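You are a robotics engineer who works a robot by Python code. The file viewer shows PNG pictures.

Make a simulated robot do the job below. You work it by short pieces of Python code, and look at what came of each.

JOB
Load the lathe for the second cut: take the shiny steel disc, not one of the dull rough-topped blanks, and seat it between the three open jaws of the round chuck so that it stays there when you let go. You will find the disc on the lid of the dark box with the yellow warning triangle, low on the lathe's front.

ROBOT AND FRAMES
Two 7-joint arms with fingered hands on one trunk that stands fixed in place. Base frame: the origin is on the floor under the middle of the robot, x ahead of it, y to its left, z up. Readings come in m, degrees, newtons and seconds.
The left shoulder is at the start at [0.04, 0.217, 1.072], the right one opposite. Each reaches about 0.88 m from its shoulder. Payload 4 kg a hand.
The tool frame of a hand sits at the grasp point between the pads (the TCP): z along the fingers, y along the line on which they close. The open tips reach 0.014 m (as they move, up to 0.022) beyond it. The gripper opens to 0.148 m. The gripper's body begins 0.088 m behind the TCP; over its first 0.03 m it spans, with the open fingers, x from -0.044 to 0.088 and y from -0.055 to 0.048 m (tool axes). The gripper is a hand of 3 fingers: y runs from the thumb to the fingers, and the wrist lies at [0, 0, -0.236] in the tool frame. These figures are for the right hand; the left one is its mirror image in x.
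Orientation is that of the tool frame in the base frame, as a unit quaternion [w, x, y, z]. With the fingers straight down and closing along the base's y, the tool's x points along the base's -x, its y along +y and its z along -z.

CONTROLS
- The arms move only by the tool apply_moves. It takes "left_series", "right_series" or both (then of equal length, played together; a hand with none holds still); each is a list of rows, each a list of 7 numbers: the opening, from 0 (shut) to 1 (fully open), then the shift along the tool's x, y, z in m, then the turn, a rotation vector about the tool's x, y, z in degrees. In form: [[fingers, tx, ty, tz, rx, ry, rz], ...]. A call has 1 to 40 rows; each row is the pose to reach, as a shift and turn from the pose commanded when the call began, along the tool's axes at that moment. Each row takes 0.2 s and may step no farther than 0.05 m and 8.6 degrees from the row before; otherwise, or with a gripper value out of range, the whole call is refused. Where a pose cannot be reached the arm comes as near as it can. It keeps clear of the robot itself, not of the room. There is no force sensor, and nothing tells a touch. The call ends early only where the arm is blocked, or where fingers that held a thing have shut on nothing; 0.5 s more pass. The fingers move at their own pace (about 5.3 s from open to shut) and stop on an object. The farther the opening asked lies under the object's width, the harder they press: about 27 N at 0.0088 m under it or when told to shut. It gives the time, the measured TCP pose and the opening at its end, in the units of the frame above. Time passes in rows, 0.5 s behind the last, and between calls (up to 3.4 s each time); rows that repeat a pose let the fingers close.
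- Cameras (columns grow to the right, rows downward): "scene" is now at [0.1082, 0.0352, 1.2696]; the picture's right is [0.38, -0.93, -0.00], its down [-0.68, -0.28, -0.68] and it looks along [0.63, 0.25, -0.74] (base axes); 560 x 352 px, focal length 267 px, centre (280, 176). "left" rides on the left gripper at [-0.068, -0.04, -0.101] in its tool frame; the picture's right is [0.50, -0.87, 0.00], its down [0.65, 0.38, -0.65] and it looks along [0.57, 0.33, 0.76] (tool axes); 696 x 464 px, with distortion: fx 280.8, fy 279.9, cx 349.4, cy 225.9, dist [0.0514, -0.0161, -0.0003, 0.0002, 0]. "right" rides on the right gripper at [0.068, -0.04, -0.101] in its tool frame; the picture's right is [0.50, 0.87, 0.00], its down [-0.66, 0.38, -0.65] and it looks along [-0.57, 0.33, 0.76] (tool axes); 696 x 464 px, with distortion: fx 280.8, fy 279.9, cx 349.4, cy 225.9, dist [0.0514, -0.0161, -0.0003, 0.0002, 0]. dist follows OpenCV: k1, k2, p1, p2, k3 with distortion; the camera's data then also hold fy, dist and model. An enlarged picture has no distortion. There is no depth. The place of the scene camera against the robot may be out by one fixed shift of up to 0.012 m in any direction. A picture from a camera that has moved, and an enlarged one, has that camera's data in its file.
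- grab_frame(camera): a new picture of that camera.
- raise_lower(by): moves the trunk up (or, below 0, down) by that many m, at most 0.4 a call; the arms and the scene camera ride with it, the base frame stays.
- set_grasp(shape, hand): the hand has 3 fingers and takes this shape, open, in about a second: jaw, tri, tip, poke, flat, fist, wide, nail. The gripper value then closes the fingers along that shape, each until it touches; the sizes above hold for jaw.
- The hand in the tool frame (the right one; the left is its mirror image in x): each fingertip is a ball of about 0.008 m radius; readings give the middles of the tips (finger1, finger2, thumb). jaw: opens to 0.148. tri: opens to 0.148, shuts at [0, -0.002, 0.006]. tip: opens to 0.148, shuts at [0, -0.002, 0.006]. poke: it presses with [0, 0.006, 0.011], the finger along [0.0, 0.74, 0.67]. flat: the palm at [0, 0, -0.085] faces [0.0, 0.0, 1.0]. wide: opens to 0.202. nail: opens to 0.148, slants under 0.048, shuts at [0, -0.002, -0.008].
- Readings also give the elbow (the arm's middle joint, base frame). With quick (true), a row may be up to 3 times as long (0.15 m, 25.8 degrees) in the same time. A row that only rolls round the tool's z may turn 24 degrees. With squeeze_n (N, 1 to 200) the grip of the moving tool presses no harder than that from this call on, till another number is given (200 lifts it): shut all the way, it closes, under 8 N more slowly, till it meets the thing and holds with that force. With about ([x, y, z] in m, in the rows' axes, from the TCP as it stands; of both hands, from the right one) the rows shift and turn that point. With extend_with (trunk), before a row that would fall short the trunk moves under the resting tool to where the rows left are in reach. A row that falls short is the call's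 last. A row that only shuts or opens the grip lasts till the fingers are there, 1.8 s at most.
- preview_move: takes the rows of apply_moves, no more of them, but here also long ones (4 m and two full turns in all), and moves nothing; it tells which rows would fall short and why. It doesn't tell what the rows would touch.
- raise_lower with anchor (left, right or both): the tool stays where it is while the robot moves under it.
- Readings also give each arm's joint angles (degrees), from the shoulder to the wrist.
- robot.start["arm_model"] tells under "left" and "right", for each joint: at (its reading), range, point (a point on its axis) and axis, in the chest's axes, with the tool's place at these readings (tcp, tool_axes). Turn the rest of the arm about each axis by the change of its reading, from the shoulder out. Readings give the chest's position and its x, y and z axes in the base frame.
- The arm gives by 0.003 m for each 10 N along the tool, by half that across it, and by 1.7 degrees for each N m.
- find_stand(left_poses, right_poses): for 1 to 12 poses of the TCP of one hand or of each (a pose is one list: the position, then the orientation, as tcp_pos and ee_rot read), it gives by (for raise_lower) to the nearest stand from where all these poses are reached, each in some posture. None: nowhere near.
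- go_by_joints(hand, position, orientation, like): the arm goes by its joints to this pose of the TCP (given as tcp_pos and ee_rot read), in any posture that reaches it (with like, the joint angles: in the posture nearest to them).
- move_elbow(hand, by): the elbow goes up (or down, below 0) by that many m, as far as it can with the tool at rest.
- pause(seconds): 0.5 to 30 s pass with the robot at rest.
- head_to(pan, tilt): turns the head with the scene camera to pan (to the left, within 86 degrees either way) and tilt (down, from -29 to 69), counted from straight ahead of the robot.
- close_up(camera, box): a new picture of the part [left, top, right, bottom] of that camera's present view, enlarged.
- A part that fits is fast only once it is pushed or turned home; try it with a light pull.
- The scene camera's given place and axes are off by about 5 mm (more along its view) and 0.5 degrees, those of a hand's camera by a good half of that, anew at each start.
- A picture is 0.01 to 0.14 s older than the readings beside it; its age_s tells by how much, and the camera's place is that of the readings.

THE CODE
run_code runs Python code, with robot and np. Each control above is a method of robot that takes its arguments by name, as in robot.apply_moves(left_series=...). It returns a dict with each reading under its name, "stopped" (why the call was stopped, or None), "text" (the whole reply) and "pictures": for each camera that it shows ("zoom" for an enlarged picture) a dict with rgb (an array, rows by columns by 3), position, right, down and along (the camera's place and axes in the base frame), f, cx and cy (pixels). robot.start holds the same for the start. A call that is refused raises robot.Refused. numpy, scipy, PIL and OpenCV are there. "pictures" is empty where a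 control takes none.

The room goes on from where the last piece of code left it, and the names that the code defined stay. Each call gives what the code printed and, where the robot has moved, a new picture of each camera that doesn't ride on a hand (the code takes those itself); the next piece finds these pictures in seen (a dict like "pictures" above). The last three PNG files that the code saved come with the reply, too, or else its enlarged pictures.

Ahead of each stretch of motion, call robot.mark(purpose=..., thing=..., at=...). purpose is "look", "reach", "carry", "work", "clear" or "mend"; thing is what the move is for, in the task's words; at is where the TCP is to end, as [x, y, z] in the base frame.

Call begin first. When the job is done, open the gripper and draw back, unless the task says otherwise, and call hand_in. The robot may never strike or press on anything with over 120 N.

Request:
begin()

```text
The code runs in /workdir/runs/start0.
clock: 0.0
left_tcp_pos: [0.368, 0.4652, 1.1637]
left_ee_rot: [0.0, 0.0, 1.0, 0.001]
left_opening: 0.148
left_shape: jaw
left_fingertips: [[-0.0709, 0.0417, 0.0061], [0.0704, 0.0408, 0.0061], [-0.0005, -0.082, 0.0064]]
left_joint angles: [128.5, -6.4, 79.0, 83.0, -76.7, -136.1, 54.8]
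left_elbow: [0.3218, 0.2041, 1.3019]
right_tcp_pos: [0.3114, 0.0306, 1.2805]
right_ee_rot: [-0.001, -0.001, 1.0, 0.0]
right_opening: 0.148
right_shape: jaw
right_fingertips: [[0.0712, 0.0409, 0.0055], [-0.071, 0.0412, 0.0058], [-0.0005, -0.0817, 0.005]]
right_joint angles: [149.2, 2.7, -90.2, 65.5, -94.5, 148.6, 104.4]
right_elbow: [0.2267, -0.2028, 1.3858]
trunk travel left (down, up): [-0.241, 0.265]
chest position: [0.0037, 0.0011, 1.0705]
chest axes: [[1.0, 0.0, -0.0037], [0.0, 1.0, -0.0011], [0.0037, 0.0011, 1.0]]
head pan, tilt: [22.1, 47.2]
at 0 s; pictures: scene
```

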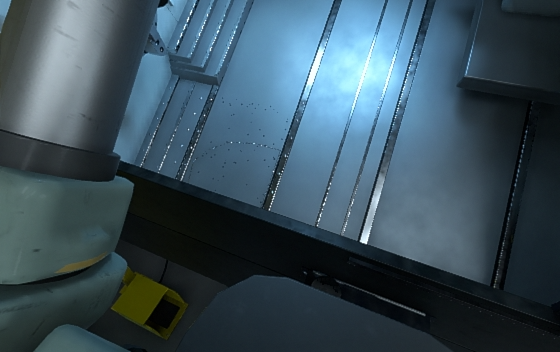

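```python
from PIL import Image
import json
def save(p,name,s=1):
    im=Image.fromarray(np.asarray(p['rgb']).astype(np.uint8))
    if s!=1: im=im.resize((int(im.width*s),int(im.height*s)),Image.LANCZOS)
    im.save(name)
def meta(p): return {k:(np.round(v,4).tolist() if not isinstance(v,(str,dict,type(None))) else v) for k,v in p.items() if k!='rgb'}
print(robot.start.keys())
print(robot.start['arm_model'])
for c in ['scene','left','right']:
    r=robot.grab_frame(camera=c)
    p=r['pictures'][c]; save(p,c+'.png',2 if c=='scene' else 1.5); print(meta(p))
print(r['text'])
```

```text
dict_keys(['stopped', 'text', 'clock', 'left_tcp_pos', 'left_ee_rot', 'left_opening', 'left_shape', 'left_fingertips', 'left_joint angles', 'left_elbow', 'right_tcp_pos', 'right_ee_rot', 'right_opening', 'right_shape', 'right_fingertips', 'right_joint angles', 'right_elbow', 'trunk travel left (down, up)', 'chest position', 'chest axes', 'head pan, tilt', 'pictures', 'arm_model'])
{'left': {'at': [128.5, -6.41, 78.99, 82.99, -76.68, -136.09, 54.76], 'range': [[-66.0, 170.0], [-23.0, 147.0], [-147.0, 147.0], [2.0, 144.0], [-164.0, 164.0], [-164.0, 164.0], [-172.0, 172.0]], 'point': [[0.036, 0.1453, 0.0011], [0.036, 0.2154, 0.0012], [0.121, 0.2031, 0.0693], [0.3182, 0.2037, 0.2347], [0.3468, 0.2816, 0.2785], [0.3584, 0.4618, 0.3338], [0.3586, 0.462, 0.2788]], 'axis': [[0.0, -1.0, -0.0011], [-0.6255, -0.0008, 0.7802], [-0.7754, 0.1123, -0.6214], [-0.6306, -0.1906, 0.7523], [-0.061, -0.9542, -0.2928], [0.4957, -0.7095, 0.5009], [-0.005, -0.0026, 1.0]], 'slides': [False, False, False, False, False, False, False], 'tcp': [0.3596, 0.4624, 0.0981], 'tool_axes': [[-1.0, 0.0021, -0.005], [0.0021, 1.0, 0.0026], [0.005, 0.0026, -1.0]]}, 'right': {'at': [149.22, 2.7, -90.21, 65.53, -94.55, 148.59, 104.4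], 'range': [[-66.0, 170.0], [-23.0, 147.0], [-147.0, 147.0], [2.0, 144.0], [-164.0, 164.0], [-164.0, 164.0], [-172.0, 172.0]], 'point': [[0.036, -0.1476, 0.0008], [0.036, -0.2177, 0.0007], [0.0917, -0.223, 0.095], [0.2224, -0.2053, 0.316], [0.2568, -0.14, 0.3739], [0.3012, 0.028, 0.4481], [0.3016, 0.0281, 0.3931]], 'axis': [[0.0, -1.0, -0.0011], [0.861, 0.0005, -0.5086], [0.508, -0.0481, 0.86], [-0.8609, 0.0032, 0.5087], [0.2352, 0.8892, 0.3925], [-0.2126, 0.8395, -0.5001], [0.0056, 0.0015, -1.0]], 'slides': [False, False, False, False, False, False, False], 'tcp': [0.3026, 0.0284, 0.2124], 'tool_axes': [[-1.0, -0.0002, -0.0056], [-0.0002, 1.0, 0.0015], [0.0056, 0.0015, -1.0]]}}
{'position': [0.1082, 0.0352, 1.2696], 'right': [0.3759, -0.9267, -0.0004], 'down': [-0.6819, -0.2763, -0.6772], 'along': [0.6275, 0.2548, -0.7358], 'f': 267.3, 'cx': 280.0, 'cy': 176.0, 'age_s': 0.039}
{'position': [0.4378, 0.4255, 1.2651], 'right': [-0.5022, -0.8648, -0.0004], 'down': [-0.6536, 0.3792, 0.655], 'along': [-0.5662, 0.3292, -0.7556], 'f': 280.8, 'cx': 349.4, 'cy': 225.9, 'fy': 279.9, 'dist': [0.0514, -0.0161, -0.0003, 0.0002, 0.0], 'model': 'radial', 'age_s': 0.041}
{'position': [0.243, -0.0087, 1.3827], 'right': [-0.4995, 0.8663, 0.0008], 'down': [0.6577, 0.3786, 0.6512], 'along': [0.5639, 0.3258, -0.7589], 'f': 280.8, 'cx': 349.4, 'cy': 225.9, 'fy': 279.9, 'dist': [0.0514, -0.0161, -0.0003, 0.0002, 0.0], 'model': 'radial', 'age_s': 0.034}
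taken
at 0 s; pictures: scene.png, left.png, right.png
```

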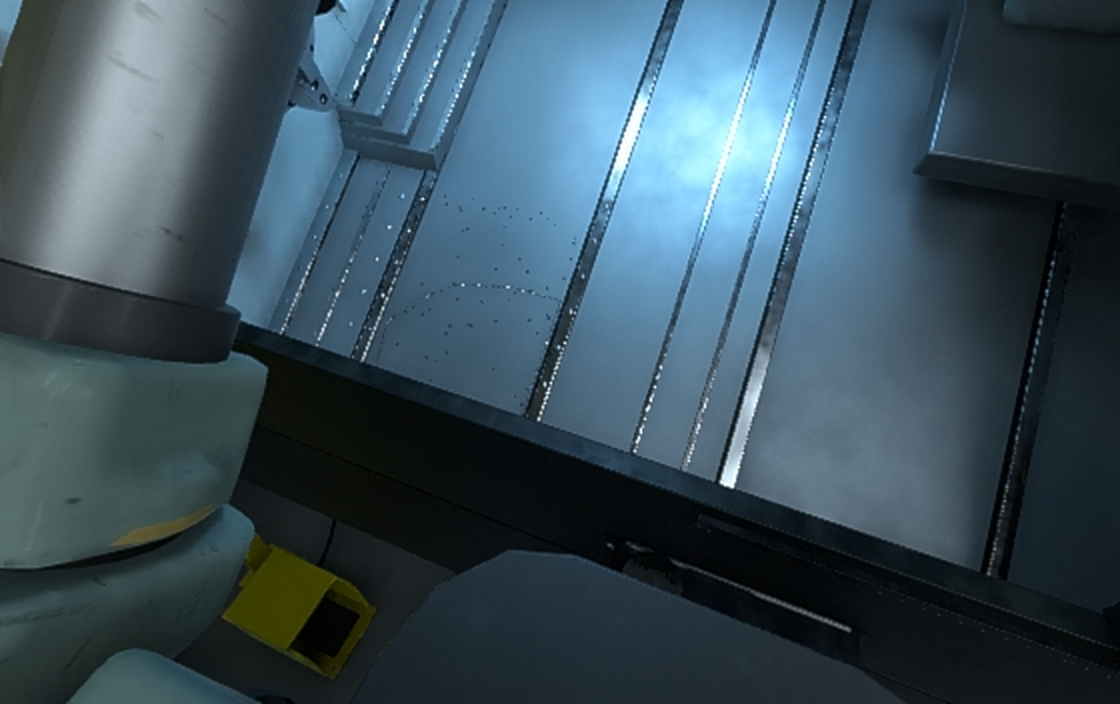

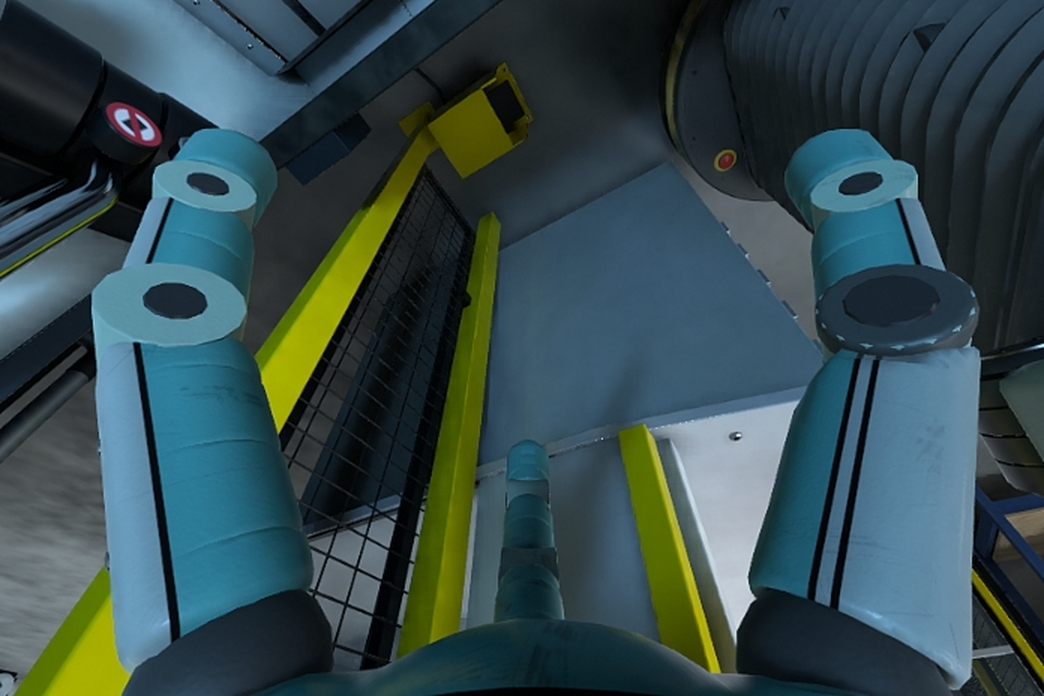

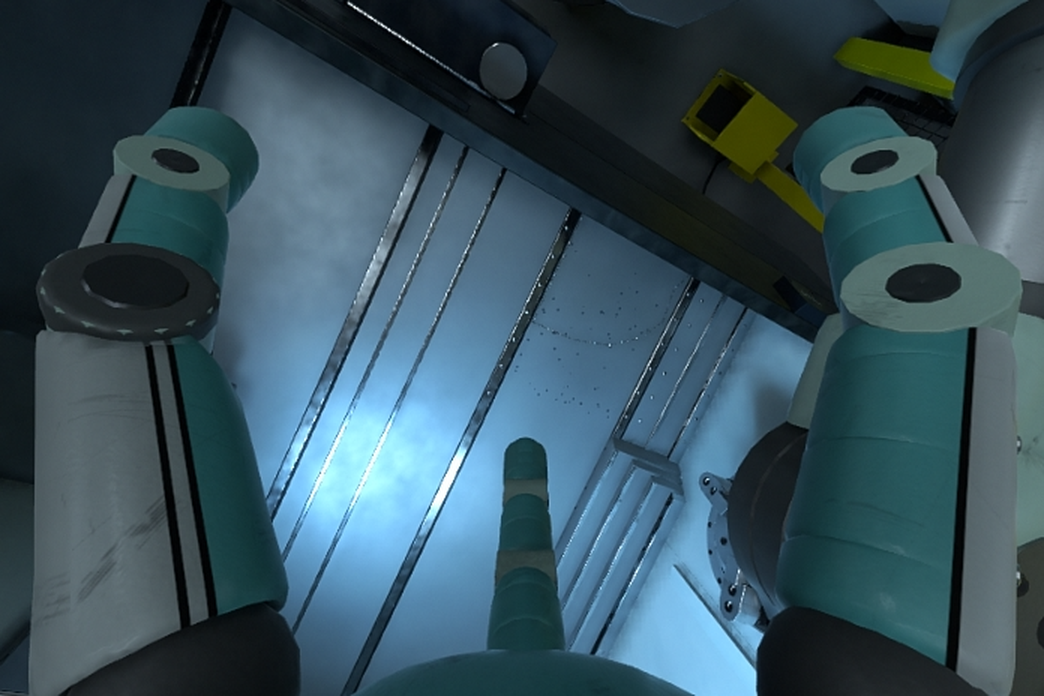

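```python
r=robot.close_up(camera='right',box=[220,0,400,120]); pz=r['pictures']['zoom']; save(pz,'z1.png'); print(meta(pz), pz['rgb'].shape)
R0=robot.grab_frame(camera='right')['pictures']['right']
robot.mark(purpose='look',thing='chuck',at=[0.3114,0.0306,1.2805])
r=robot.head_to(pan=25,tilt=15); print(r['text'])
p=robot.grab_frame(camera='scene')['pictures']['scene']; save(p,'s1.png',2); print(meta(p)); S1=p
```

```text
{'position': [0.243, -0.0087, 1.3827], 'right': [-0.4995, 0.8663, 0.0008], 'down': [0.6577, 0.3786, 0.6512], 'along': [0.5639, 0.3258, -0.7589], 'f': 1100.8, 'cx': 499.3, 'cy': 867.3, 'age_s': 0.034} (460, 696, 3)
clock: 1.4
left_tcp_pos: [0.3683, 0.4655, 1.1636]
left_ee_rot: [-0.001, 0.0, 1.0, 0.001]
left_opening: 0.148
left_shape: jaw
left_fingertips: [[-0.0709, 0.0417, 0.0061], [0.0704, 0.0408, 0.0061], [-0.0005, -0.082, 0.0064]]
left_joint angles: [128.5, -6.3, 79.1, 82.8, -76.7, -136.1, 54.9]
left_elbow: [0.3229, 0.2039, 1.3019]
right_tcp_pos: [0.3114, 0.0303, 1.2806]
right_ee_rot: [-0.002, -0.001, 1.0, -0.001]
right_opening: 0.148
right_shape: jaw
right_fingertips: [[0.0712, 0.0409, 0.0055], [-0.071, 0.0412, 0.0058], [-0.0005, -0.0817, 0.005]]
right_joint angles: [149.3, 2.7, -90.4, 65.5, -94.6, 148.7, 104.2]
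right_elbow: [0.2255, -0.2049, 1.386]
trunk travel left (down, up): [-0.241, 0.265]
chest position: [0.0037, 0.0011, 1.0705]
chest axes: [[1.0, 0.0, -0.0037], [0.0, 1.0, -0.0011], [0.0037, 0.0011, 1.0]]
head pan, tilt: [25.1, 15.1]
{'position': [0.1232, 0.0474, 1.3266], 'right': [0.4241, -0.9056, -0.0006], 'down': [-0.2392, -0.1113, -0.9646], 'along': [0.8735, 0.4092, -0.2638], 'f': 267.3, 'cx': 280.0, 'cy': 176.0, 'age_s': 0.04}
at 1 s; pictures: scene, z1.png, s1.png
```

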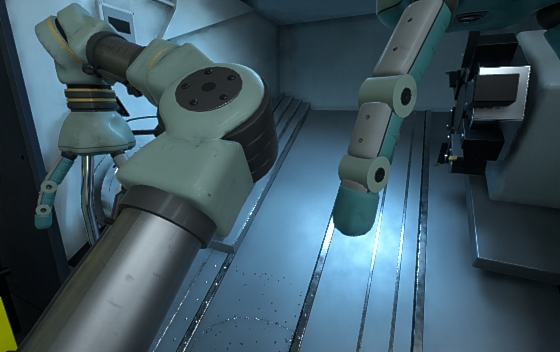

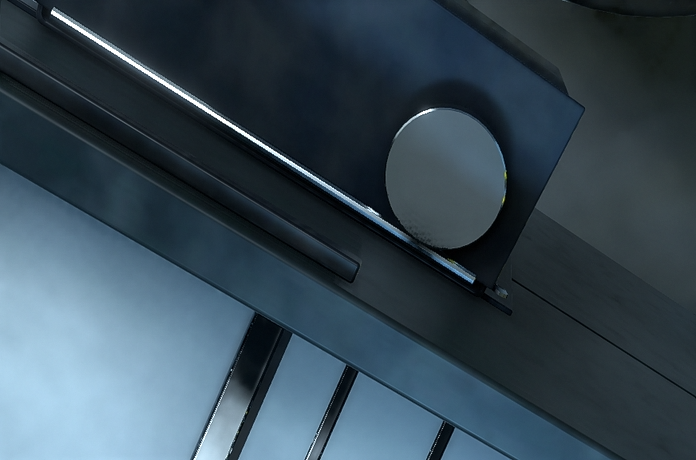

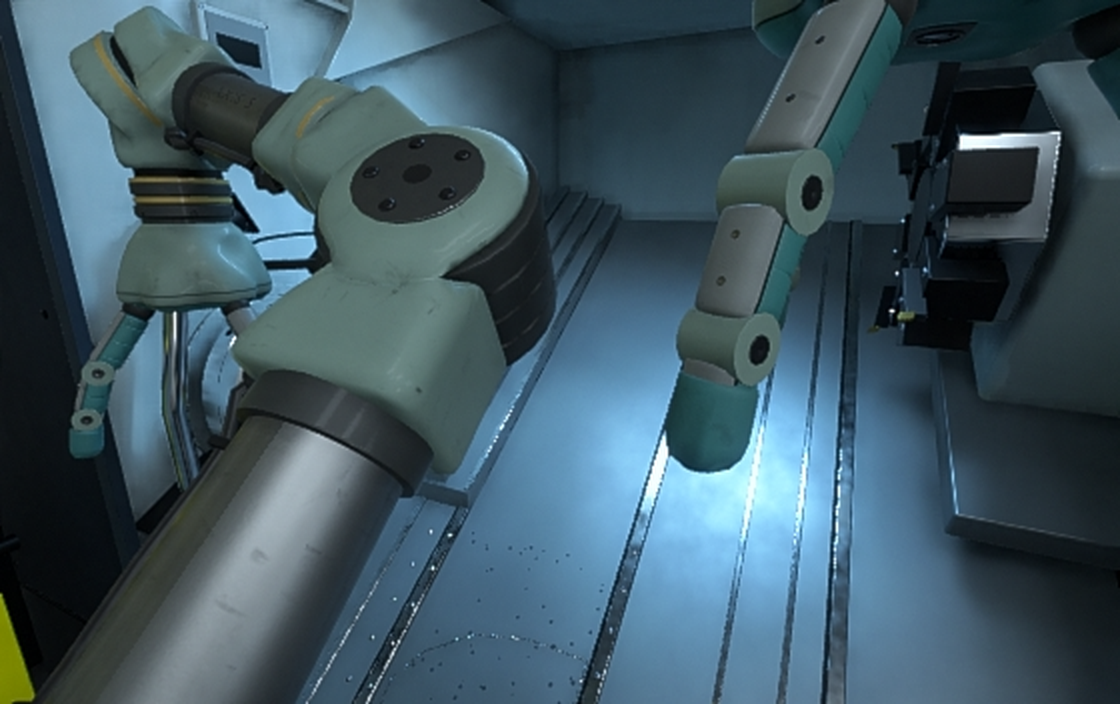

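```python
import cv2
from scipy.spatial.transform import Rotation as Rot
def ray(p,u,v):
    if p.get('dist') is not None:
        K=np.array([[p['f'],0,p['cx']],[0,p.get('fy',p['f']),p['cy']],[0,0,1]])
        x,y=cv2.undistortPoints(np.array([[[u,v]]],float),K,np.array(p['dist']))[0,0]
    else:
        x=(u-p['cx'])/p['f']; y=(v-p['cy'])/p['f']
    d=x*np.array(p['right'])+y*np.array(p['down'])+np.array(p['along'])
    return np.array(p['position'],float),d/np.linalg.norm(d)
def proj(p,X):
    X=np.atleast_2d(X)-np.array(p['position'])
    c=np.stack([X@np.array(p['right']),X@np.array(p['down']),X@np.array(p['along'])],1)
    x=c[:,0]/c[:,2];y=c[:,1]/c[:,2]
    if p.get('dist') is not None:
        k1,k2,p1,p2,k3=p['dist'];r2=x*x+y*y;g=1+k1*r2+k2*r2*r2+k3*r2**3
        x,y=x*g+2*p1*x*y+p2*(r2+2*x*x),y*g+p1*(r2+2*y*y)+2*p2*x*y
    return np.stack([p['f']*x+p['cx'],p.get('fy',p['f'])*y+p['cy']],1)
def tri(*rs):
    A=np.zeros((3,3));b=np.zeros(3)
    for o,d in rs:
        M=np.eye(3)-np.outer(d,d);A+=M;b+=M@o
    X=np.linalg.solve(A,b)
    return X,[float(np.linalg.norm(np.cross(X-o,d))) for o,d in rs]
def hit(p,u,v,ax,val):
    o,d=ray(p,u,v);return o+d*(val-o[ax])/d[ax]
def saveg(p,name,s=1,g=0.55):
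    a=(np.asarray(p['rgb'])/255.)**g*255
    save({'rgb':a},name,s)
np.set_printoptions(precision=4,suppress=True)
Z0=pz
r=robot.head_to(pan=0,tilt=48)
S2=robot.grab_frame(camera='scene')['pictures']['scene']; saveg(S2,'s2.png',2); print(meta(S2))
Z2=robot.close_up(camera='scene',box=[220,240,400,352])['pictures']['zoom']; saveg(Z2,'z2.png',2); print(meta(Z2))
saveg(R0,'r0.png',1.7)
```

```text
{'position': [0.1139, 0.0015, 1.2683], 'right': [0.0017, -1.0, 0.0011], 'down': [-0.7461, -0.0019, -0.6658], 'along': [0.6658, 0.0003, -0.7461], 'f': 267.3, 'cx': 280.0, 'cy': 176.0, 'age_s': 0.05}
{'position': [0.1139, 0.0015, 1.2683], 'right': [0.0017, -1.0, 0.0011], 'down': [-0.7461, -0.0019, -0.6658], 'along': [0.6658, 0.0003, -0.7461], 'f': 831.6, 'cx': 186.7, 'cy': -195.6, 'age_s': 0.05}
at 3 s; pictures: scene, s2.png, z2.png, r0.png
```

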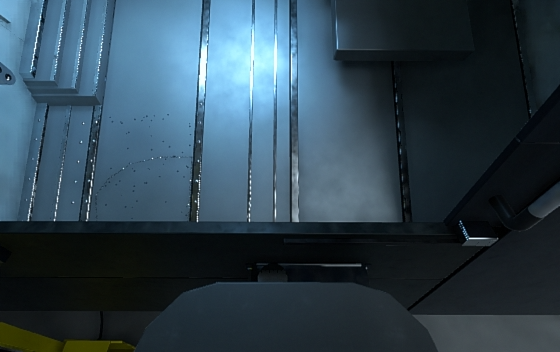

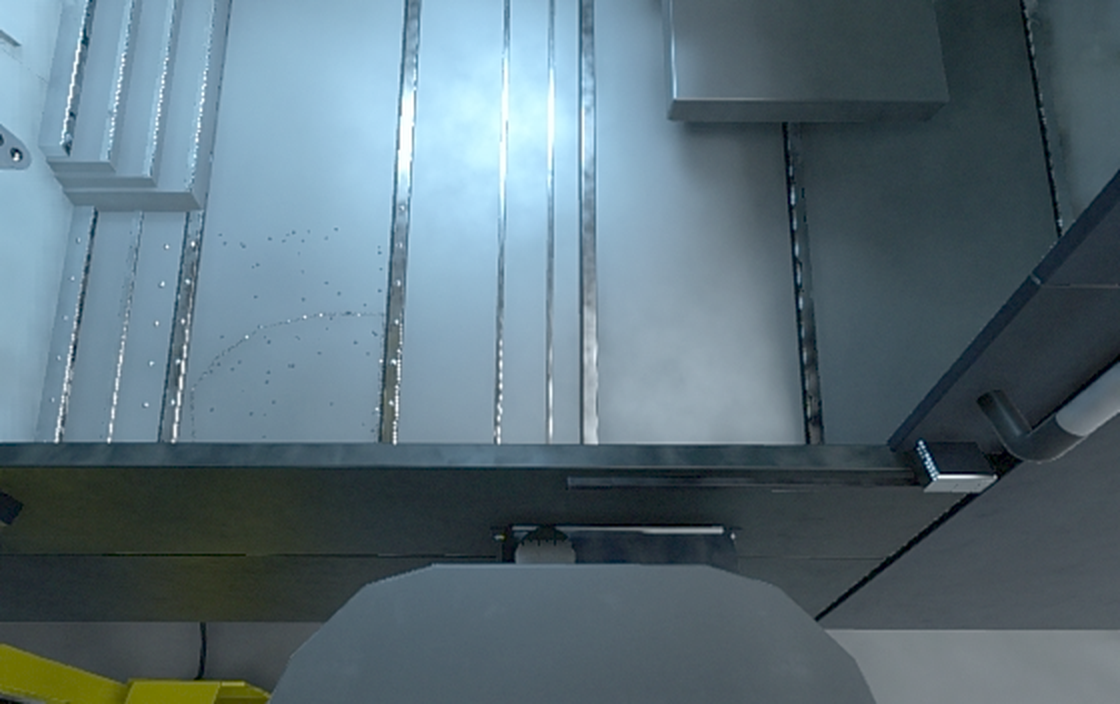

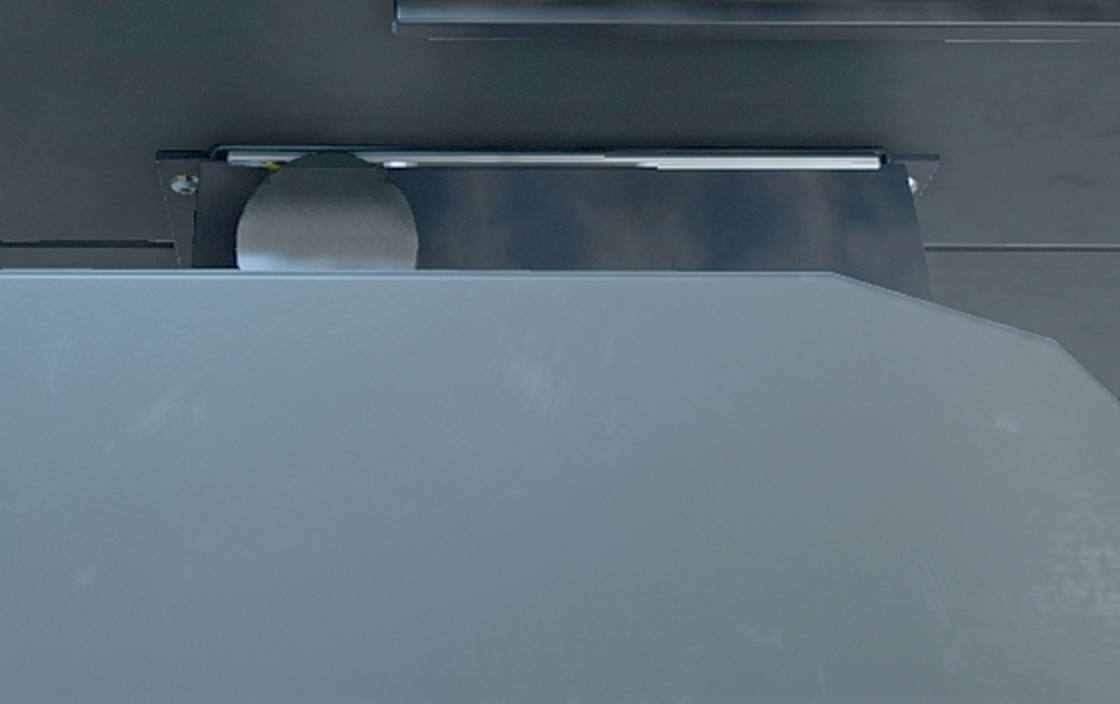

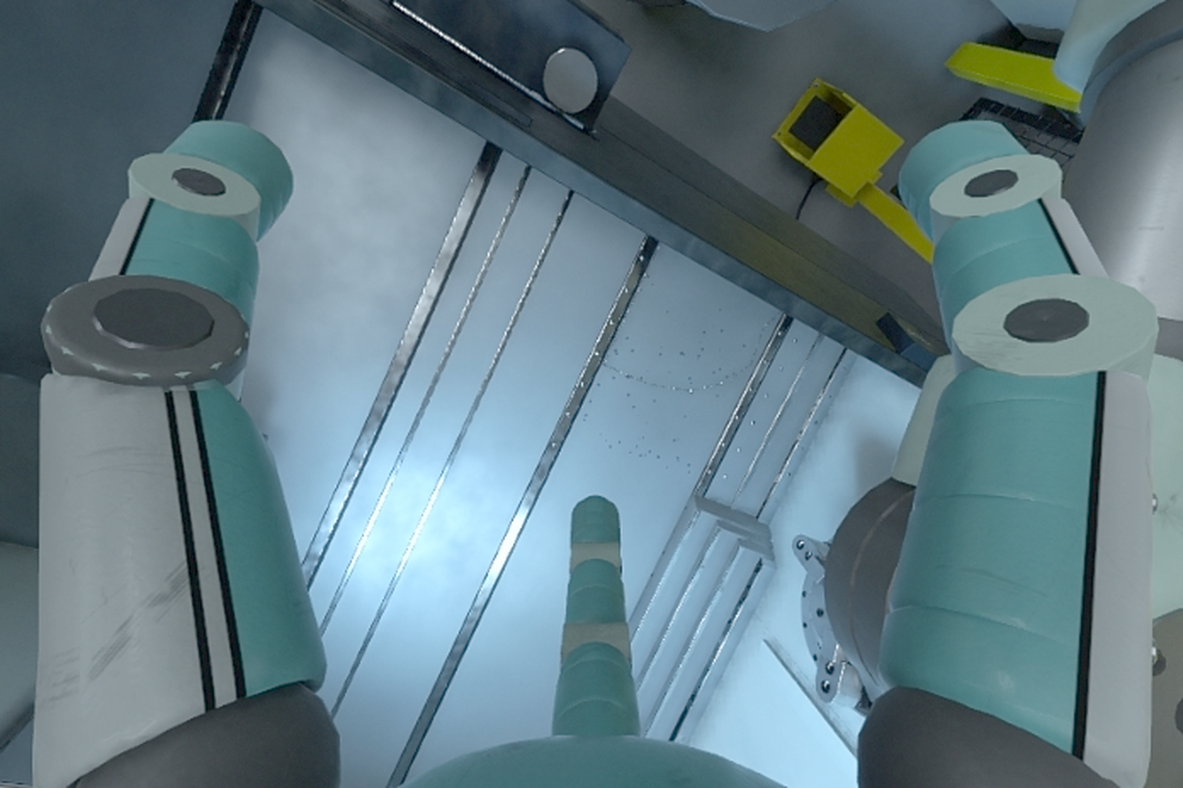

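```python
print('disc',tri(ray(Z0,447,178),ray(Z2,327/2,248/2)))
print('hingeL',tri(ray(Z0,476,280),ray(Z2,228/2,158/2)))
print('hingeR',tri(ray(Z0,52,12),ray(Z2,880/2,161/2)))
print('screw',tri(ray(Z0,502,292),ray(Z2,184/2,184/2)))
print('plate corner',tri(ray(Z0,510,314),ray(Z2,156/2,151/2)))
print('rail end',tri(ray(Z0,359,264),ray(Z2,395/2,24/2)))
# sill lines: intersect planes
def plane(p,a,b):
    o,d1=ray(p,*a);_,d2=ray(p,*b);n=np.cross(d1,d2);n/=np.linalg.norm(n);return n,n@o
def line2(P1,P2,y):
    A=np.array([P1[0],P2[0],[0,1,0]]);return np.linalg.solve(A,[P1[1],P2[1],y])
Pa=plane(Z0,(0,165),(505,460)); Pb=plane(S2,(0,221),(440,222.2))
print('sill inner',line2(Pa,Pb,0),line2(Pa,Pb,0.1))
Pa=plane(Z0,(0,92),(603,460)); Pb=plane(S2,(0,233),(440,235))
print('sill outer',line2(Pa,Pb,0),line2(Pa,Pb,0.1))
for z in (0.6,0.62,0.65): print(z,hit(Z0,585,108,2,z),hit(Z0,497,283,2,z),hit(Z2,236/2,248/2,2,z),hit(Z2,418/2,248/2,2,z))
print('floor edge',hit(S2,50,311,2,0),hit(S2,500,314.5,2,0))
print(robot.find_stand(right_poses=[[0.30,0.02,0.65,0,0,1,0]]))
```

```text
disc (array([0.3569, 0.0206, 0.6262]), [0.0015228923462839816, 0.0015228923462839593])
hingeL (array([0.3985, 0.0626, 0.6129]), [0.002041819155851706, 0.002041819155851676])
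hingeR (array([ 0.3991, -0.2052,  0.6101]), [0.0008741373844576583, 0.0008741373844576687])
screw (array([0.4042, 0.0847, 0.5732]), [0.0023700552431312003, 0.002370055243131184])
plate corner (array([0.4082, 0.0939, 0.5973]), [0.0015059609867743625, 0.0015059609867743877])
rail end (array([ 0.4009, -0.0052,  0.7224]), [0.0011766069135110621, 0.001176606913511068])
sill inner [0.4493 0.     0.7322] [0.4502 0.1    0.7308]
sill outer [0.4222 0.     0.7223] [0.4236 0.1    0.7201]
0.6 [0.2892 0.0769 0.6   ] [0.3959 0.0785 0.6   ] [0.3666 0.0563 0.6   ] [ 0.3668 -0.0167  0.6   ]
0.62 [0.288  0.0747 0.62  ] [0.392  0.0763 0.62  ] [0.359  0.0547 0.62  ] [ 0.3592 -0.0161  0.62  ]
0.65 [0.2863 0.0714 0.65  ] [0.3862 0.0729 0.65  ] [0.3477 0.0522 0.65  ] [ 0.3478 -0.0153  0.65  ]
floor edge [0.4505 1.0081 0.    ] [ 0.4404 -0.9568  0.    ]
{'stopped': None, 'text': 'by: 0.0', 'by': 0.0, 'pictures': {}}
at 3 s; pictures: scene
```

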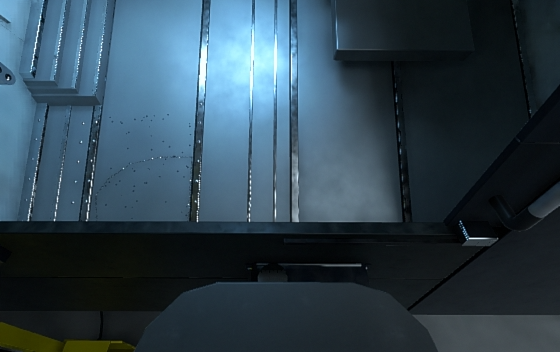

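```python
Za=robot.close_up(camera='scene',box=[0,20,140,108])['pictures']['zoom']
Zb=robot.close_up(camera='right',box=[380,270,560,420])['pictures']['zoom']
r=robot.head_to(pan=55,tilt=25)
S3=robot.grab_frame(camera='scene')['pictures']['scene']; saveg(S3,'s3.png',2,0.7); print(meta(S3))
saveg(Za,'za.png',2,0.8);saveg(Zb,'zb.png',2,0.8)
print(Za['rgb'].shape,Zb['rgb'].shape)
```

```text
{'position': [0.0858, 0.0884, 1.308], 'right': [0.8191, -0.5736, -0.0024], 'down': [-0.2464, -0.3481, -0.9045], 'along': [0.5179, 0.7415, -0.4265], 'f': 267.3, 'cx': 280.0, 'cy': 176.0, 'age_s': 0.053}
(352, 560, 3) (460, 696, 3)
at 4 s; pictures: scene, s3.png, za.png, zb.png
```

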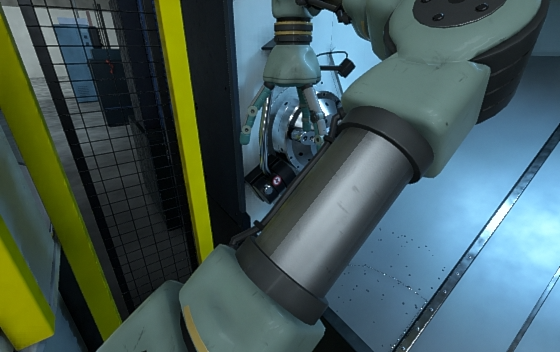

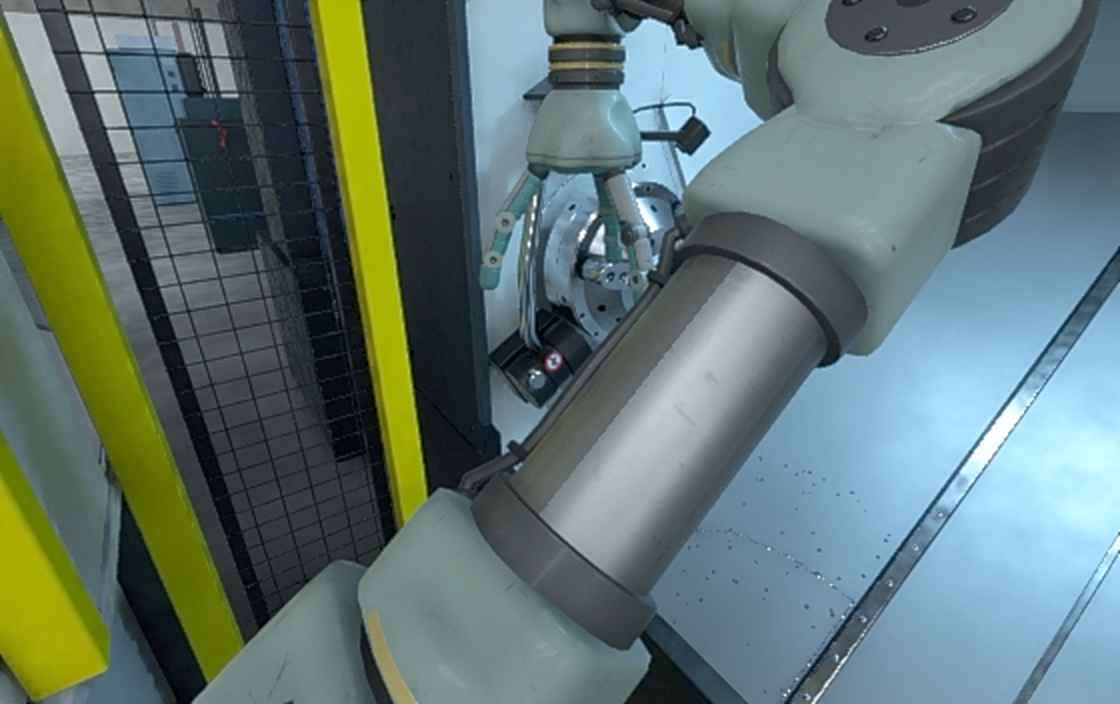

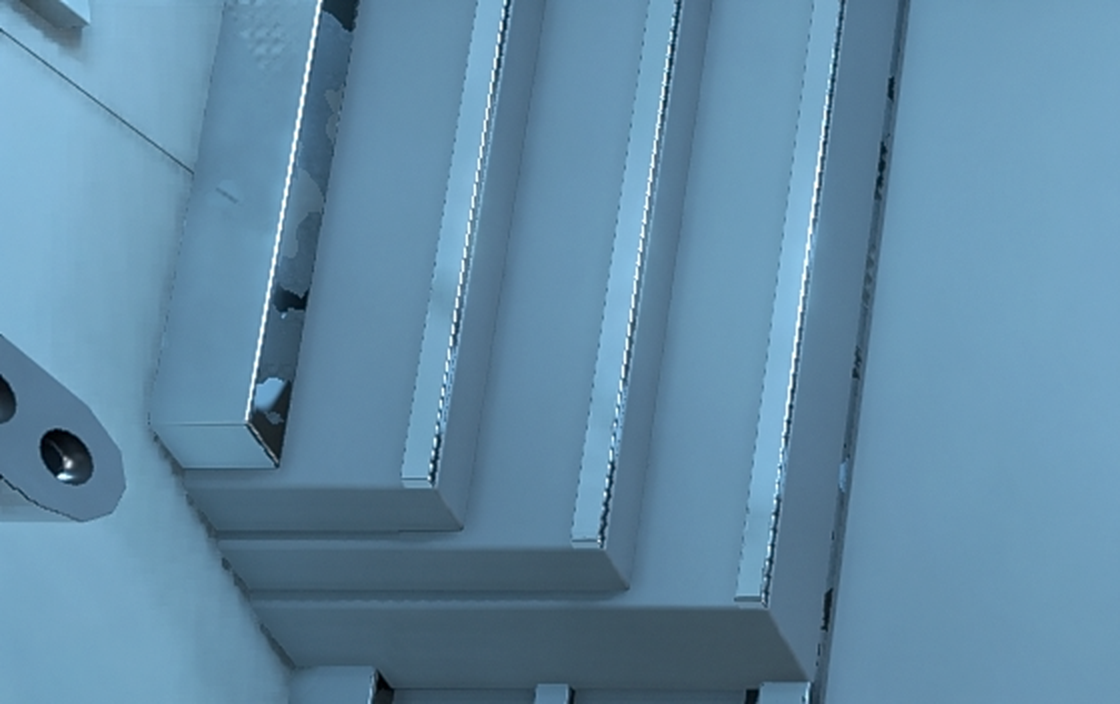

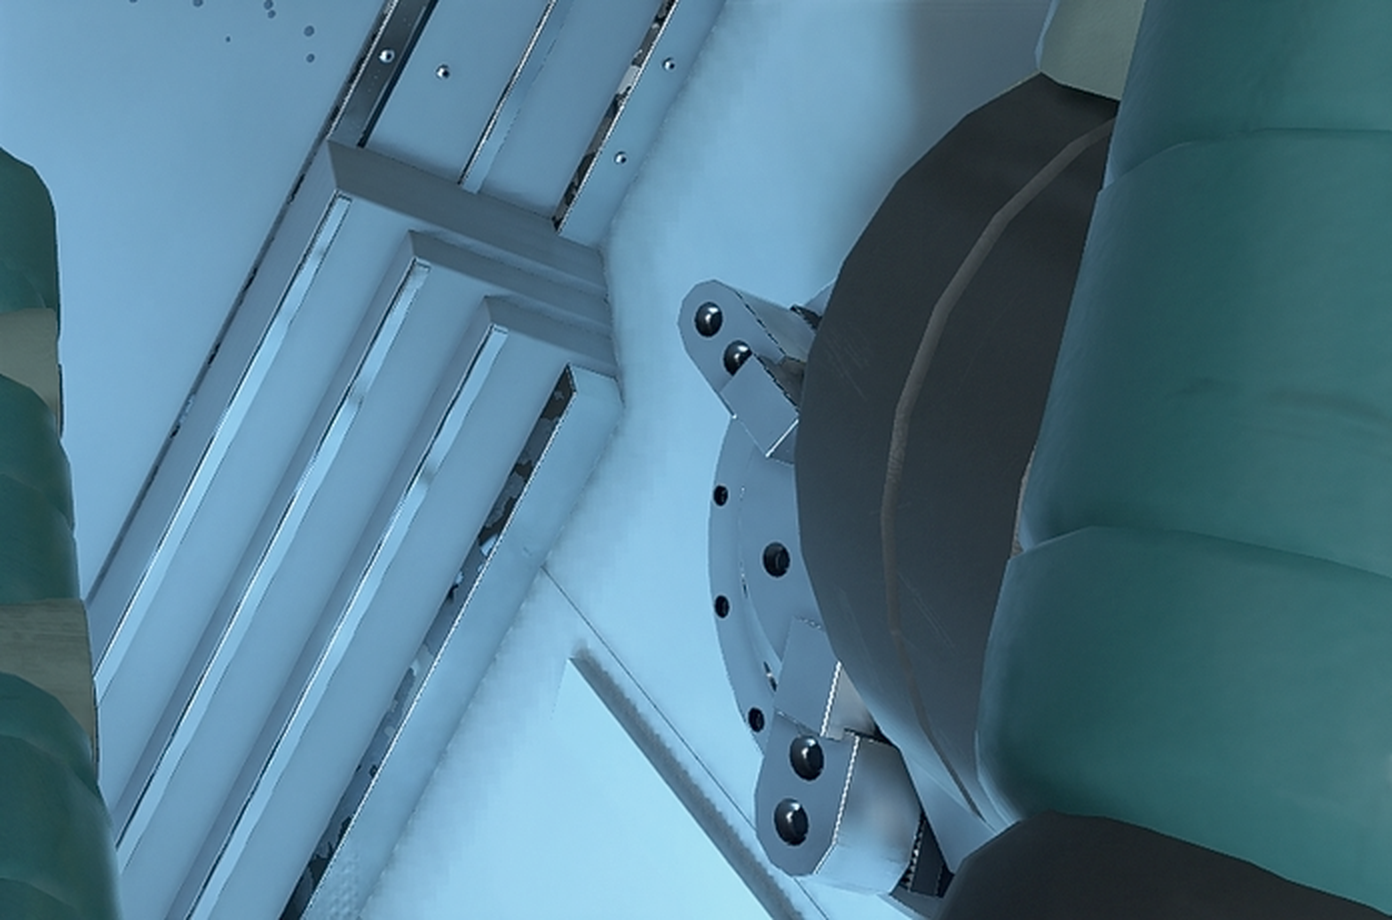

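```python
X,e=tri(ray(Za,66/2,457/2),ray(Zb,708/2,319/2));print(X,e)
for uv in [(738,356),(806,758),(791,822)]:
    print(hit(Zb,uv[0]/2,uv[1]/2,1,X[1]))
print(hit(S3,613/2,277/2,1,X[1]))
print(tri(ray(Za,770/2,607/2),ray(Zb,338/2,190/2)))
print('door post', hit(S3,480/2,425/2,0,0.41), hit(S3,450/2,20/2,0,0.41))
print('door right', hit(S2,890/2,445/2,0,0.44), hit(S2,1119/2,170/2,0,0.44))
Zc=robot.close_up(camera='scene',box=[230,80,390,210])['pictures']['zoom'];saveg(Zc,'zc.png',2,0.8);print(Zc['rgb'].shape)
```

```text
[0.6835 0.6211 0.9657] [0.002622415849737255, 0.002622415849736985]
[0.6732 0.6211 0.9899]
[0.7054 0.6211 1.1366]
[0.7208 0.6211 1.1536]
[0.546  0.6211 1.0902]
(array([0.8435, 0.5706, 0.8199]), [0.003543607329748173, 0.0035436073297483973])
door post [0.41   0.7874 0.8153] [0.41   0.7826 1.3956]
door right [ 0.44   -0.3733  0.7454] [ 0.44   -0.3682  1.0849]
(352, 560, 3)
at 4 s; pictures: zc.png
```

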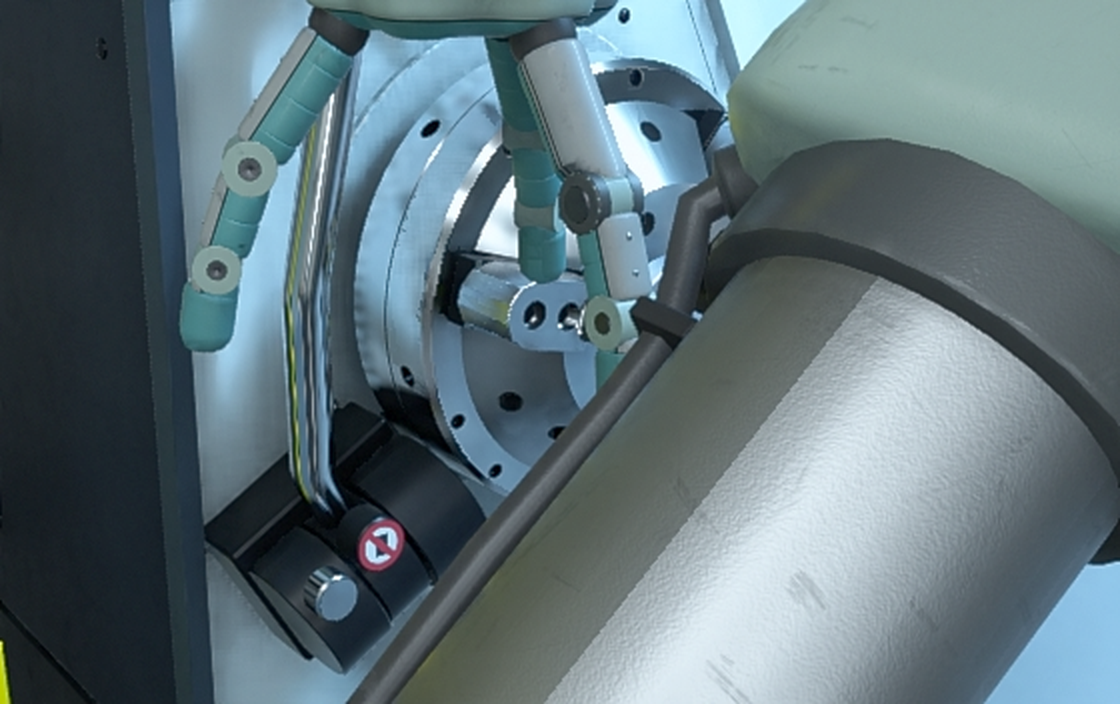

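```python
from scipy.optimize import least_squares
AM=robot.start['arm_model']['left']
P0=np.array(AM['point']);A0=np.array(AM['axis']);A0/=np.linalg.norm(A0,axis=1)[:,None];Q0=np.array(AM['at']);RG=np.array(AM['range'])
T0=np.array(AM['tcp']);TA=np.array(AM['tool_axes']).T
CH=np.array(robot.start['chest position']);CA=np.array(robot.start['chest axes']).T
def fk(q,dz=0):
    R=np.eye(3);t=np.zeros(3);pts=[]
    for i in range(7):
        pts.append(R@P0[i]+t)
        Ri=Rot.from_rotvec(A0[i]*np.radians(q[i]-Q0[i])).as_matrix()
        t=t+R@(P0[i]-Ri@P0[i]);R=R@Ri
    c=CH+[0,0,dz]
    return CA@(R@T0+t)+c, CA@R@TA, np.array(pts)@CA.T+c
def q2R(q): return Rot.from_quat([q[1],q[2],q[3],q[0]]).as_matrix()
def R2q(R):
    q=Rot.from_matrix(R).as_quat();return [float(q[3]),float(q[0]),float(q[1]),float(q[2])]
print(fk(Q0))
def ik(p,R,q0,dz=0,w=1e-4):
    def f(q):
        pp,RR,_=fk(q,dz)
        return np.r_[pp-p,0.3*Rot.from_matrix(RR@R.T).as_rotvec(),w*np.radians(q-q0)]
    s=least_squares(f,np.clip(q0,RG[:,0]+.01,RG[:,1]-.01),bounds=(RG[:,0],RG[:,1]))
    return s.x,np.linalg.norm(s.fun[:6])
RA=np.array([[0,1,0],[1,0,0],[0,0,-1]],float).T
def Rchuck(thumb_deg):
    a=np.radians(thumb_deg);y=-np.array([np.cos(a),0,np.sin(a)]);z=np.array([0,1.,0]);return np.array([np.cross(y,z),y,z]).T
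from scipy.spatial.transform import Slerp
def track(q,way,n=15,dz=0,verbose=True):
    p,R,_=fk(q,dz)
    for (p2,R2) in way:
        sl=Slerp([0,1],Rot.from_matrix([R,R2]));em=0
        for s in np.linspace(0,1,n+1)[1:]:
            q,e=ik(p+(np.array(p2)-p)*s,sl(s).as_matrix(),q,dz,w=3e-3);em=max(em,e)
        p,R=np.array(p2),R2
        if verbose: print(np.round(q),round(em,4),'elbow',fk(q,dz)[2][3])
    return q
qg=track(Q0,[([0.30,0.05,0.85],RA),([0.357,0.02,0.62],RA)])
for th in (110,230,350):
    print(th);track(qg,[([0.33,0.03,0.85],RA),([0.65,0.5,1.07],Rchuck(th)),([0.65,0.62,1.07],Rchuck(th))])
```

```text
(array([0.3637, 0.4636, 1.1668]), array([[-1.    ,  0.0021,  0.0013],
       [ 0.0021,  1.    ,  0.0015],
       [-0.0013,  0.0015, -1.    ]]), array([[0.0397, 0.1464, 1.0713],
       [0.0397, 0.2165, 1.0713],
       [0.125 , 0.2043, 1.1391],
       [0.3228, 0.2051, 1.3038],
       [0.3515, 0.283 , 1.3474],
       [0.3633, 0.4633, 1.4025],
       [0.3633, 0.4634, 1.3475]]))
[  85.  -23.   84.  144.  -29. -164.  -50.] 0.2441 elbow [0.3865 0.1013 1.0433]
[ 88. -23. 147.  91. -72. -63. -52.] 0.2465 elbow [0.3814 0.0889 1.0358]
110
[133. -23. 147. 144. -72. -70. -80.] 0.1865 elbow [0.3064 0.0889 1.2878]
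[  91.  -16.   92.   48. -164.  -68.  -50.] 0.1785 elbow [0.3987 0.1427 1.0745]
[  90.    1.   91.   34. -164.  -65.  -52.] 0.0 elbow [0.4046 0.2511 1.0718]
230
[133. -23. 147. 144. -72. -70. -80.] 0.1865 elbow [0.3064 0.0889 1.2878]
[  91.  -16.   92.   48. -164.  -68.   70.] 0.1798 elbow [0.3986 0.1424 1.0746]
[  90.    1.   91.   34. -164.  -65.   68.] 0.0 elbow [0.4046 0.2508 1.0719]
350
[133. -23. 147. 144. -72. -70. -80.] 0.1865 elbow [0.3064 0.0889 1.2878]
[ 107.   -7.  146.   49.  144.  -84. -142.] 0.1647 elbow [0.3953 0.1857 1.1543]
[ 102.    7.  144.   34.  138.  -77. -150.] 0.0 elbow [0.397  0.2785 1.124 ]
at 4 s; pictures: none, as the robot has not moved
```

```python
rng=np.random.default_rng(0)
def allik(p,R,dz=0,n=40):
    out=[]
    for i in range(n):
        q,e=ik(np.array(p),R,rng.uniform(RG[:,0],RG[:,1]),dz)
        if e<1e-3: out.append(q)
    out.sort(key=lambda q:(np.sign(q[5]),q[2]))
    return out
for dz in (0,-0.2,0.15):
    print('dz',dz)
    for q in allik([0.357,0.02,0.62],RA,dz): print(np.round(q),fk(q,dz)[2][3])
```

```text
dz 0
[  76.   13. -116.  108.   89.  -80.  126.] [0.3883 0.2719 0.9726]
[  76.   13. -115.  108.   89.  -81.  126.] [0.387  0.2737 0.9691]
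[  70.   15. -108.  108.   90.  -90.  126.] [0.3744 0.2862 0.9392]
[  65.   17. -102.  108.   90.  -97.  126.] [0.3625 0.293  0.9155]
[  46.   16.  -77.  108.   93. -125.  127.] [0.3009 0.2922 0.8257]
[  31.   10.  -57.  108.   96. -151.  130.] [0.2388 0.257  0.7663]
[  26.    7.  -51.  108.  100. -162.  133.] [0.2158 0.237  0.7505]
[  25.    6.  -50.  108.  101. -164.  133.] [0.2128 0.2342 0.7488]
[  96.   -4. -144.  108. -117.   43.  -74.] [0.4038 0.1766 1.0824]
[  90.    3. -135.  108. -123.   56.  -83.] [0.4054 0.2171 1.0479]
[  69.   16. -106.  108. -145.   92. -109.] [0.3709 0.2886 0.9319]
[  33.   12.  -60.  108.  158.  146. -169.] [0.2491 0.2647 0.7745]
dz -0.2
[ 133.   -8. -144.  122.  132.  -29.   91.] [0.3173 0.1484 1.1007]
[ 127.   -0. -136.  122.  122.  -42.  106.] [0.3438 0.1933 1.0745]
[ 109.   13. -115.  122.  117.  -75.  124.] [0.3864 0.2699 0.9773]
[ 94.  17. -98. 122. 120. -99. 135.] [0.3972 0.294  0.8936]
[  91.   17.  -94.  122.  121. -104.  137.] [0.3975 0.2958 0.8758]
[  79.   17.  -81.  122.  128. -125.  147.] [0.3927 0.2934 0.8099]
[ 135.  -11. -147.  122.  -54.   25. -109.] [0.3079 0.1328 1.1066]
[ 135.  -11. -147.  122.  -54.   25. -109.] [0.3079 0.1328 1.1066]
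[ 130.   -4. -140.  122.  -73.   35.  -98.] [0.3316 0.1725 1.0885]
[ 119.    7. -127.  122.  -93.   57.  -95.] [0.3675 0.2349 1.0341]
[ 113.   11. -119.  122. -101.   68.  -96.] [0.3807 0.259  0.9986]
[  95.   17.  -99.  122. -120.   98. -105.] [0.3971 0.2936 0.8968]
dz 0.15
[  73.   -4. -147.   84.   79.  -41.  119.] [0.3785 0.1727 1.0887]
[  73.   -4. -147.   84.   79.  -41.  119.] [0.3785 0.1727 1.0887]
[  64.    5. -129.   84.   77.  -58.  114.] [0.3613 0.2248 1.0458]
[  57.   10. -116.   84.   75.  -70.  111.] [0.3385 0.2509 1.012 ]
[  25.   10.  -64.   84.   60. -106.   93.] [0.2052 0.2511 0.8961]
[  12.   -0.  -40.   84.   46. -114.   78.] [0.1407 0.1964 0.8696]
[   7.   -8.  -28.   84.   35. -115.   66.] [0.1122 0.1542 0.8675]
[   6.  -11.  -24.   84.   31. -114.   62.] [0.1042 0.1382 0.8692]
[   5.  -13.  -21.   84.   28. -114.   59.] [0.0994 0.1271 0.871 ]
[   3.  -23.   -6.   84.   12. -108.   43.] [0.0843 0.0712 0.8878]
[   3.  -23.   -6.   84.   12. -108.   43.] [0.0842 0.0709 0.8879]
[   3.  -23.   -6.   84.   12. -108.   43.] [0.0842 0.0709 0.8879]
[   3.  -23.   -6.   84.   12. -108.   43.] [0.0842 0.0709 0.888 ]
[   3.  -23.   -6.   84.   12. -108.   43.] [0.0842 0.0709 0.888 ]
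[  73.   -4. -147.   84. -122.   41.  -82.] [0.3785 0.1728 1.0887]
[  73.   -4. -147.   84. -122.   41.  -82.] [0.3785 0.1728 1.0887]
[  70.   -1. -141.   84. -126.   47.  -88.] [0.3745 0.1937 1.0739]
[  63.    6. -127.   84. -136.   61.  -99.] [0.3575 0.2307 1.0393]
[  51.   12. -106.   84. -151.   78. -116.] [0.3159 0.2642 0.9852]
[  41.   13.  -90.   84. -164.   90. -130.] [0.2769 0.2716 0.9474]
[  17.    4.  -49.   84.  158.  112. -169.] [0.1629 0.22   0.8762]
[  3. -23.  -6.  84. 123. 108. 154.] [0.0842 0.0709 0.8879]
at 4 s; pictures: none, as the robot has not moved
```

```python
for th in (110,230,350):
    print('thumb',th)
    for q in allik([0.65,0.62,1.07],Rchuck(th),0,n=24):
        if q[5]<0: print(np.round(q),fk(q)[2][3])
def Rtilt(t,yaw=0): return Rot.from_euler('z',yaw,degrees=True).as_matrix()@Rot.from_euler('y',-t,degrees=True).as_matrix()@RA
qpre,e=ik(np.array([0.33,0.03,0.78]),Rtilt(8),np.array([75,17,-95,120,100,-115,127.]));print(qpre,e)
for s in np.linspace(0,1,11):
    q=Q0+(qpre-Q0)*s;p,R,pts=fk(q);print(round(s,1),p,'z',R[:,2],'cam',R@[0.57,0.33,0.76],'el',pts[3],'wr',pts[5])
for q4 in (2,10,20,30,40):
    q=Q0.copy();q[3]=q4;pts=fk(q)[2];print(q4,np.linalg.norm(pts[5]-pts[1]))
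```

```text
thumb 110
[  89.   30.  -85.   34.   34. -115.  -33.] [0.371  0.3732 1.066 ]
[  81.   27.  -53.   34.    4. -111.  -45.] [0.3737 0.3631 1.0354]
[ 75.  21. -18.  34. -33. -99. -57.] [0.3811 0.3358 1.0121]
[  79.    6.   43.   34. -104.  -74.  -66.] [0.3987 0.2721 1.0227]
[  80.    4.   49.   34. -112.  -72.  -65.] [0.4001 0.2669 1.0279]
[102.   7. 146.  34. 137. -77. -30.] [0.3966 0.2805 1.1247]
thumb 230
[  92.   30.  -98.   34.   45. -115.   91.] [0.3709 0.3732 1.0785]
[ 75.  18.  -6.  34. -46. -95.  59.] [0.3844 0.3235 1.008 ]
[ 75.  15.   4.  34. -58. -90.  57.] [0.3875 0.3125 1.0069]
[  81.    4.   53.   34. -116.  -71.   56.] [0.4008 0.2644 1.0306]
[  83.    2.   65.   34. -131.  -68.   59.] [0.4028 0.2572 1.0422]
[ 97.   3. 119.  34. 164. -68.  80.] [0.4023 0.2592 1.1029]
[ 98.   3. 120.  34. 163. -69.  81.] [0.4022 0.2597 1.1038]
thumb 350
[  96.   29. -113.   34.   58. -114. -146.] [0.3719 0.3697 1.0935]
[  84.   29.  -68.   34.   19. -114. -159.] [0.3716 0.3702 1.0491]
[  77.   24.  -33.   34.  -17. -105. -172.] [0.3772 0.3498 1.0199]
[  90.    1.   91.   34. -164.  -65. -172.] [0.4046 0.2507 1.0719]
[ 103.    8.  147.   34.  136.  -77. -150.] [0.3964 0.2808 1.1254]
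[  84.2111   16.3485  -97.1267  132.6828  108.8599 -110.9286  153.0184] 4.147498436814518e-08
0.0 [0.3637 0.4636 1.1668] z [ 0.0013  0.0015 -1.    ] cam [-0.5683  0.3323 -0.7603] el [0.3228 0.2051 1.3038] wr [0.3633 0.4633 1.4025]
0.1 [0.3758 0.5114 1.2114] z [ 0.2862  0.2364 -0.9286] cam [-0.4074  0.3149 -0.8639] el [0.335  0.2165 1.2884] wr [0.3083 0.4557 1.4303]
0.2 [0.3803 0.5431 1.2932] z [ 0.483   0.5318 -0.6956] cam [-0.1906  0.4575 -0.8751] el [0.3468 0.2255 1.2711] wr [0.2664 0.4177 1.4571]
0.3 [0.3834 0.5294 1.3988] z [ 0.5938  0.7382 -0.32  ] cam [ 0.0269  0.6916 -0.7297] el [0.3586 0.2324 1.2513] wr [0.2434 0.3554 1.4741]
0.4 [0.3983 0.4511 1.4967] z [0.6696 0.7358 0.1011] cam [ 0.2319  0.8805 -0.427 ] el [0.3701 0.2382 1.2285] wr [0.2405 0.2777 1.4728]
0.5 [0.4341 0.3128 1.5445] z [0.7623 0.4977 0.4138] cam [ 0.4477  0.898  -0.0681] el [0.3809 0.2435 1.2024] wr [0.2544 0.1955 1.4468]
0.6 [0.4842 0.146  1.505 ] z [0.8743 0.1115 0.4725] cam [0.685  0.716  0.1721] el [0.3903 0.2492 1.1728] wr [0.2781 0.1198 1.3935]
0.7 [0.5242 0.0001 1.3674] z [ 0.9412 -0.255   0.2217] cam [0.8925 0.4402 0.1455] el [0.3975 0.2563 1.1401] wr [0.3024 0.0603 1.315 ]
0.8 [ 0.5219 -0.0781  1.1588] z [ 0.8658 -0.4321 -0.2523] cam [ 0.9612  0.2549 -0.1504] el [0.4014 0.2652 1.1049] wr [0.3179 0.0239 1.2182]
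0.9 [ 0.4556 -0.0645  0.9395] z [ 0.5867 -0.3325 -0.7384] cam [ 0.8     0.3017 -0.5295] el [0.4012 0.2767 1.0682] wr [0.3174 0.014  1.1135]
1.0 [0.33 0.03 0.78] z [ 0.1392  0.     -0.9903] cam [ 0.4326  0.57   -0.7067] el [0.3964 0.2907 1.0314] wr [0.2972 0.0302 1.0134]
2 0.6439408266226828
10 0.6458283138438156
20 0.6438439190578283
30 0.6370498098751306
40 0.6255006292698854
at 4 s; pictures: none, as the robot has not moved
```

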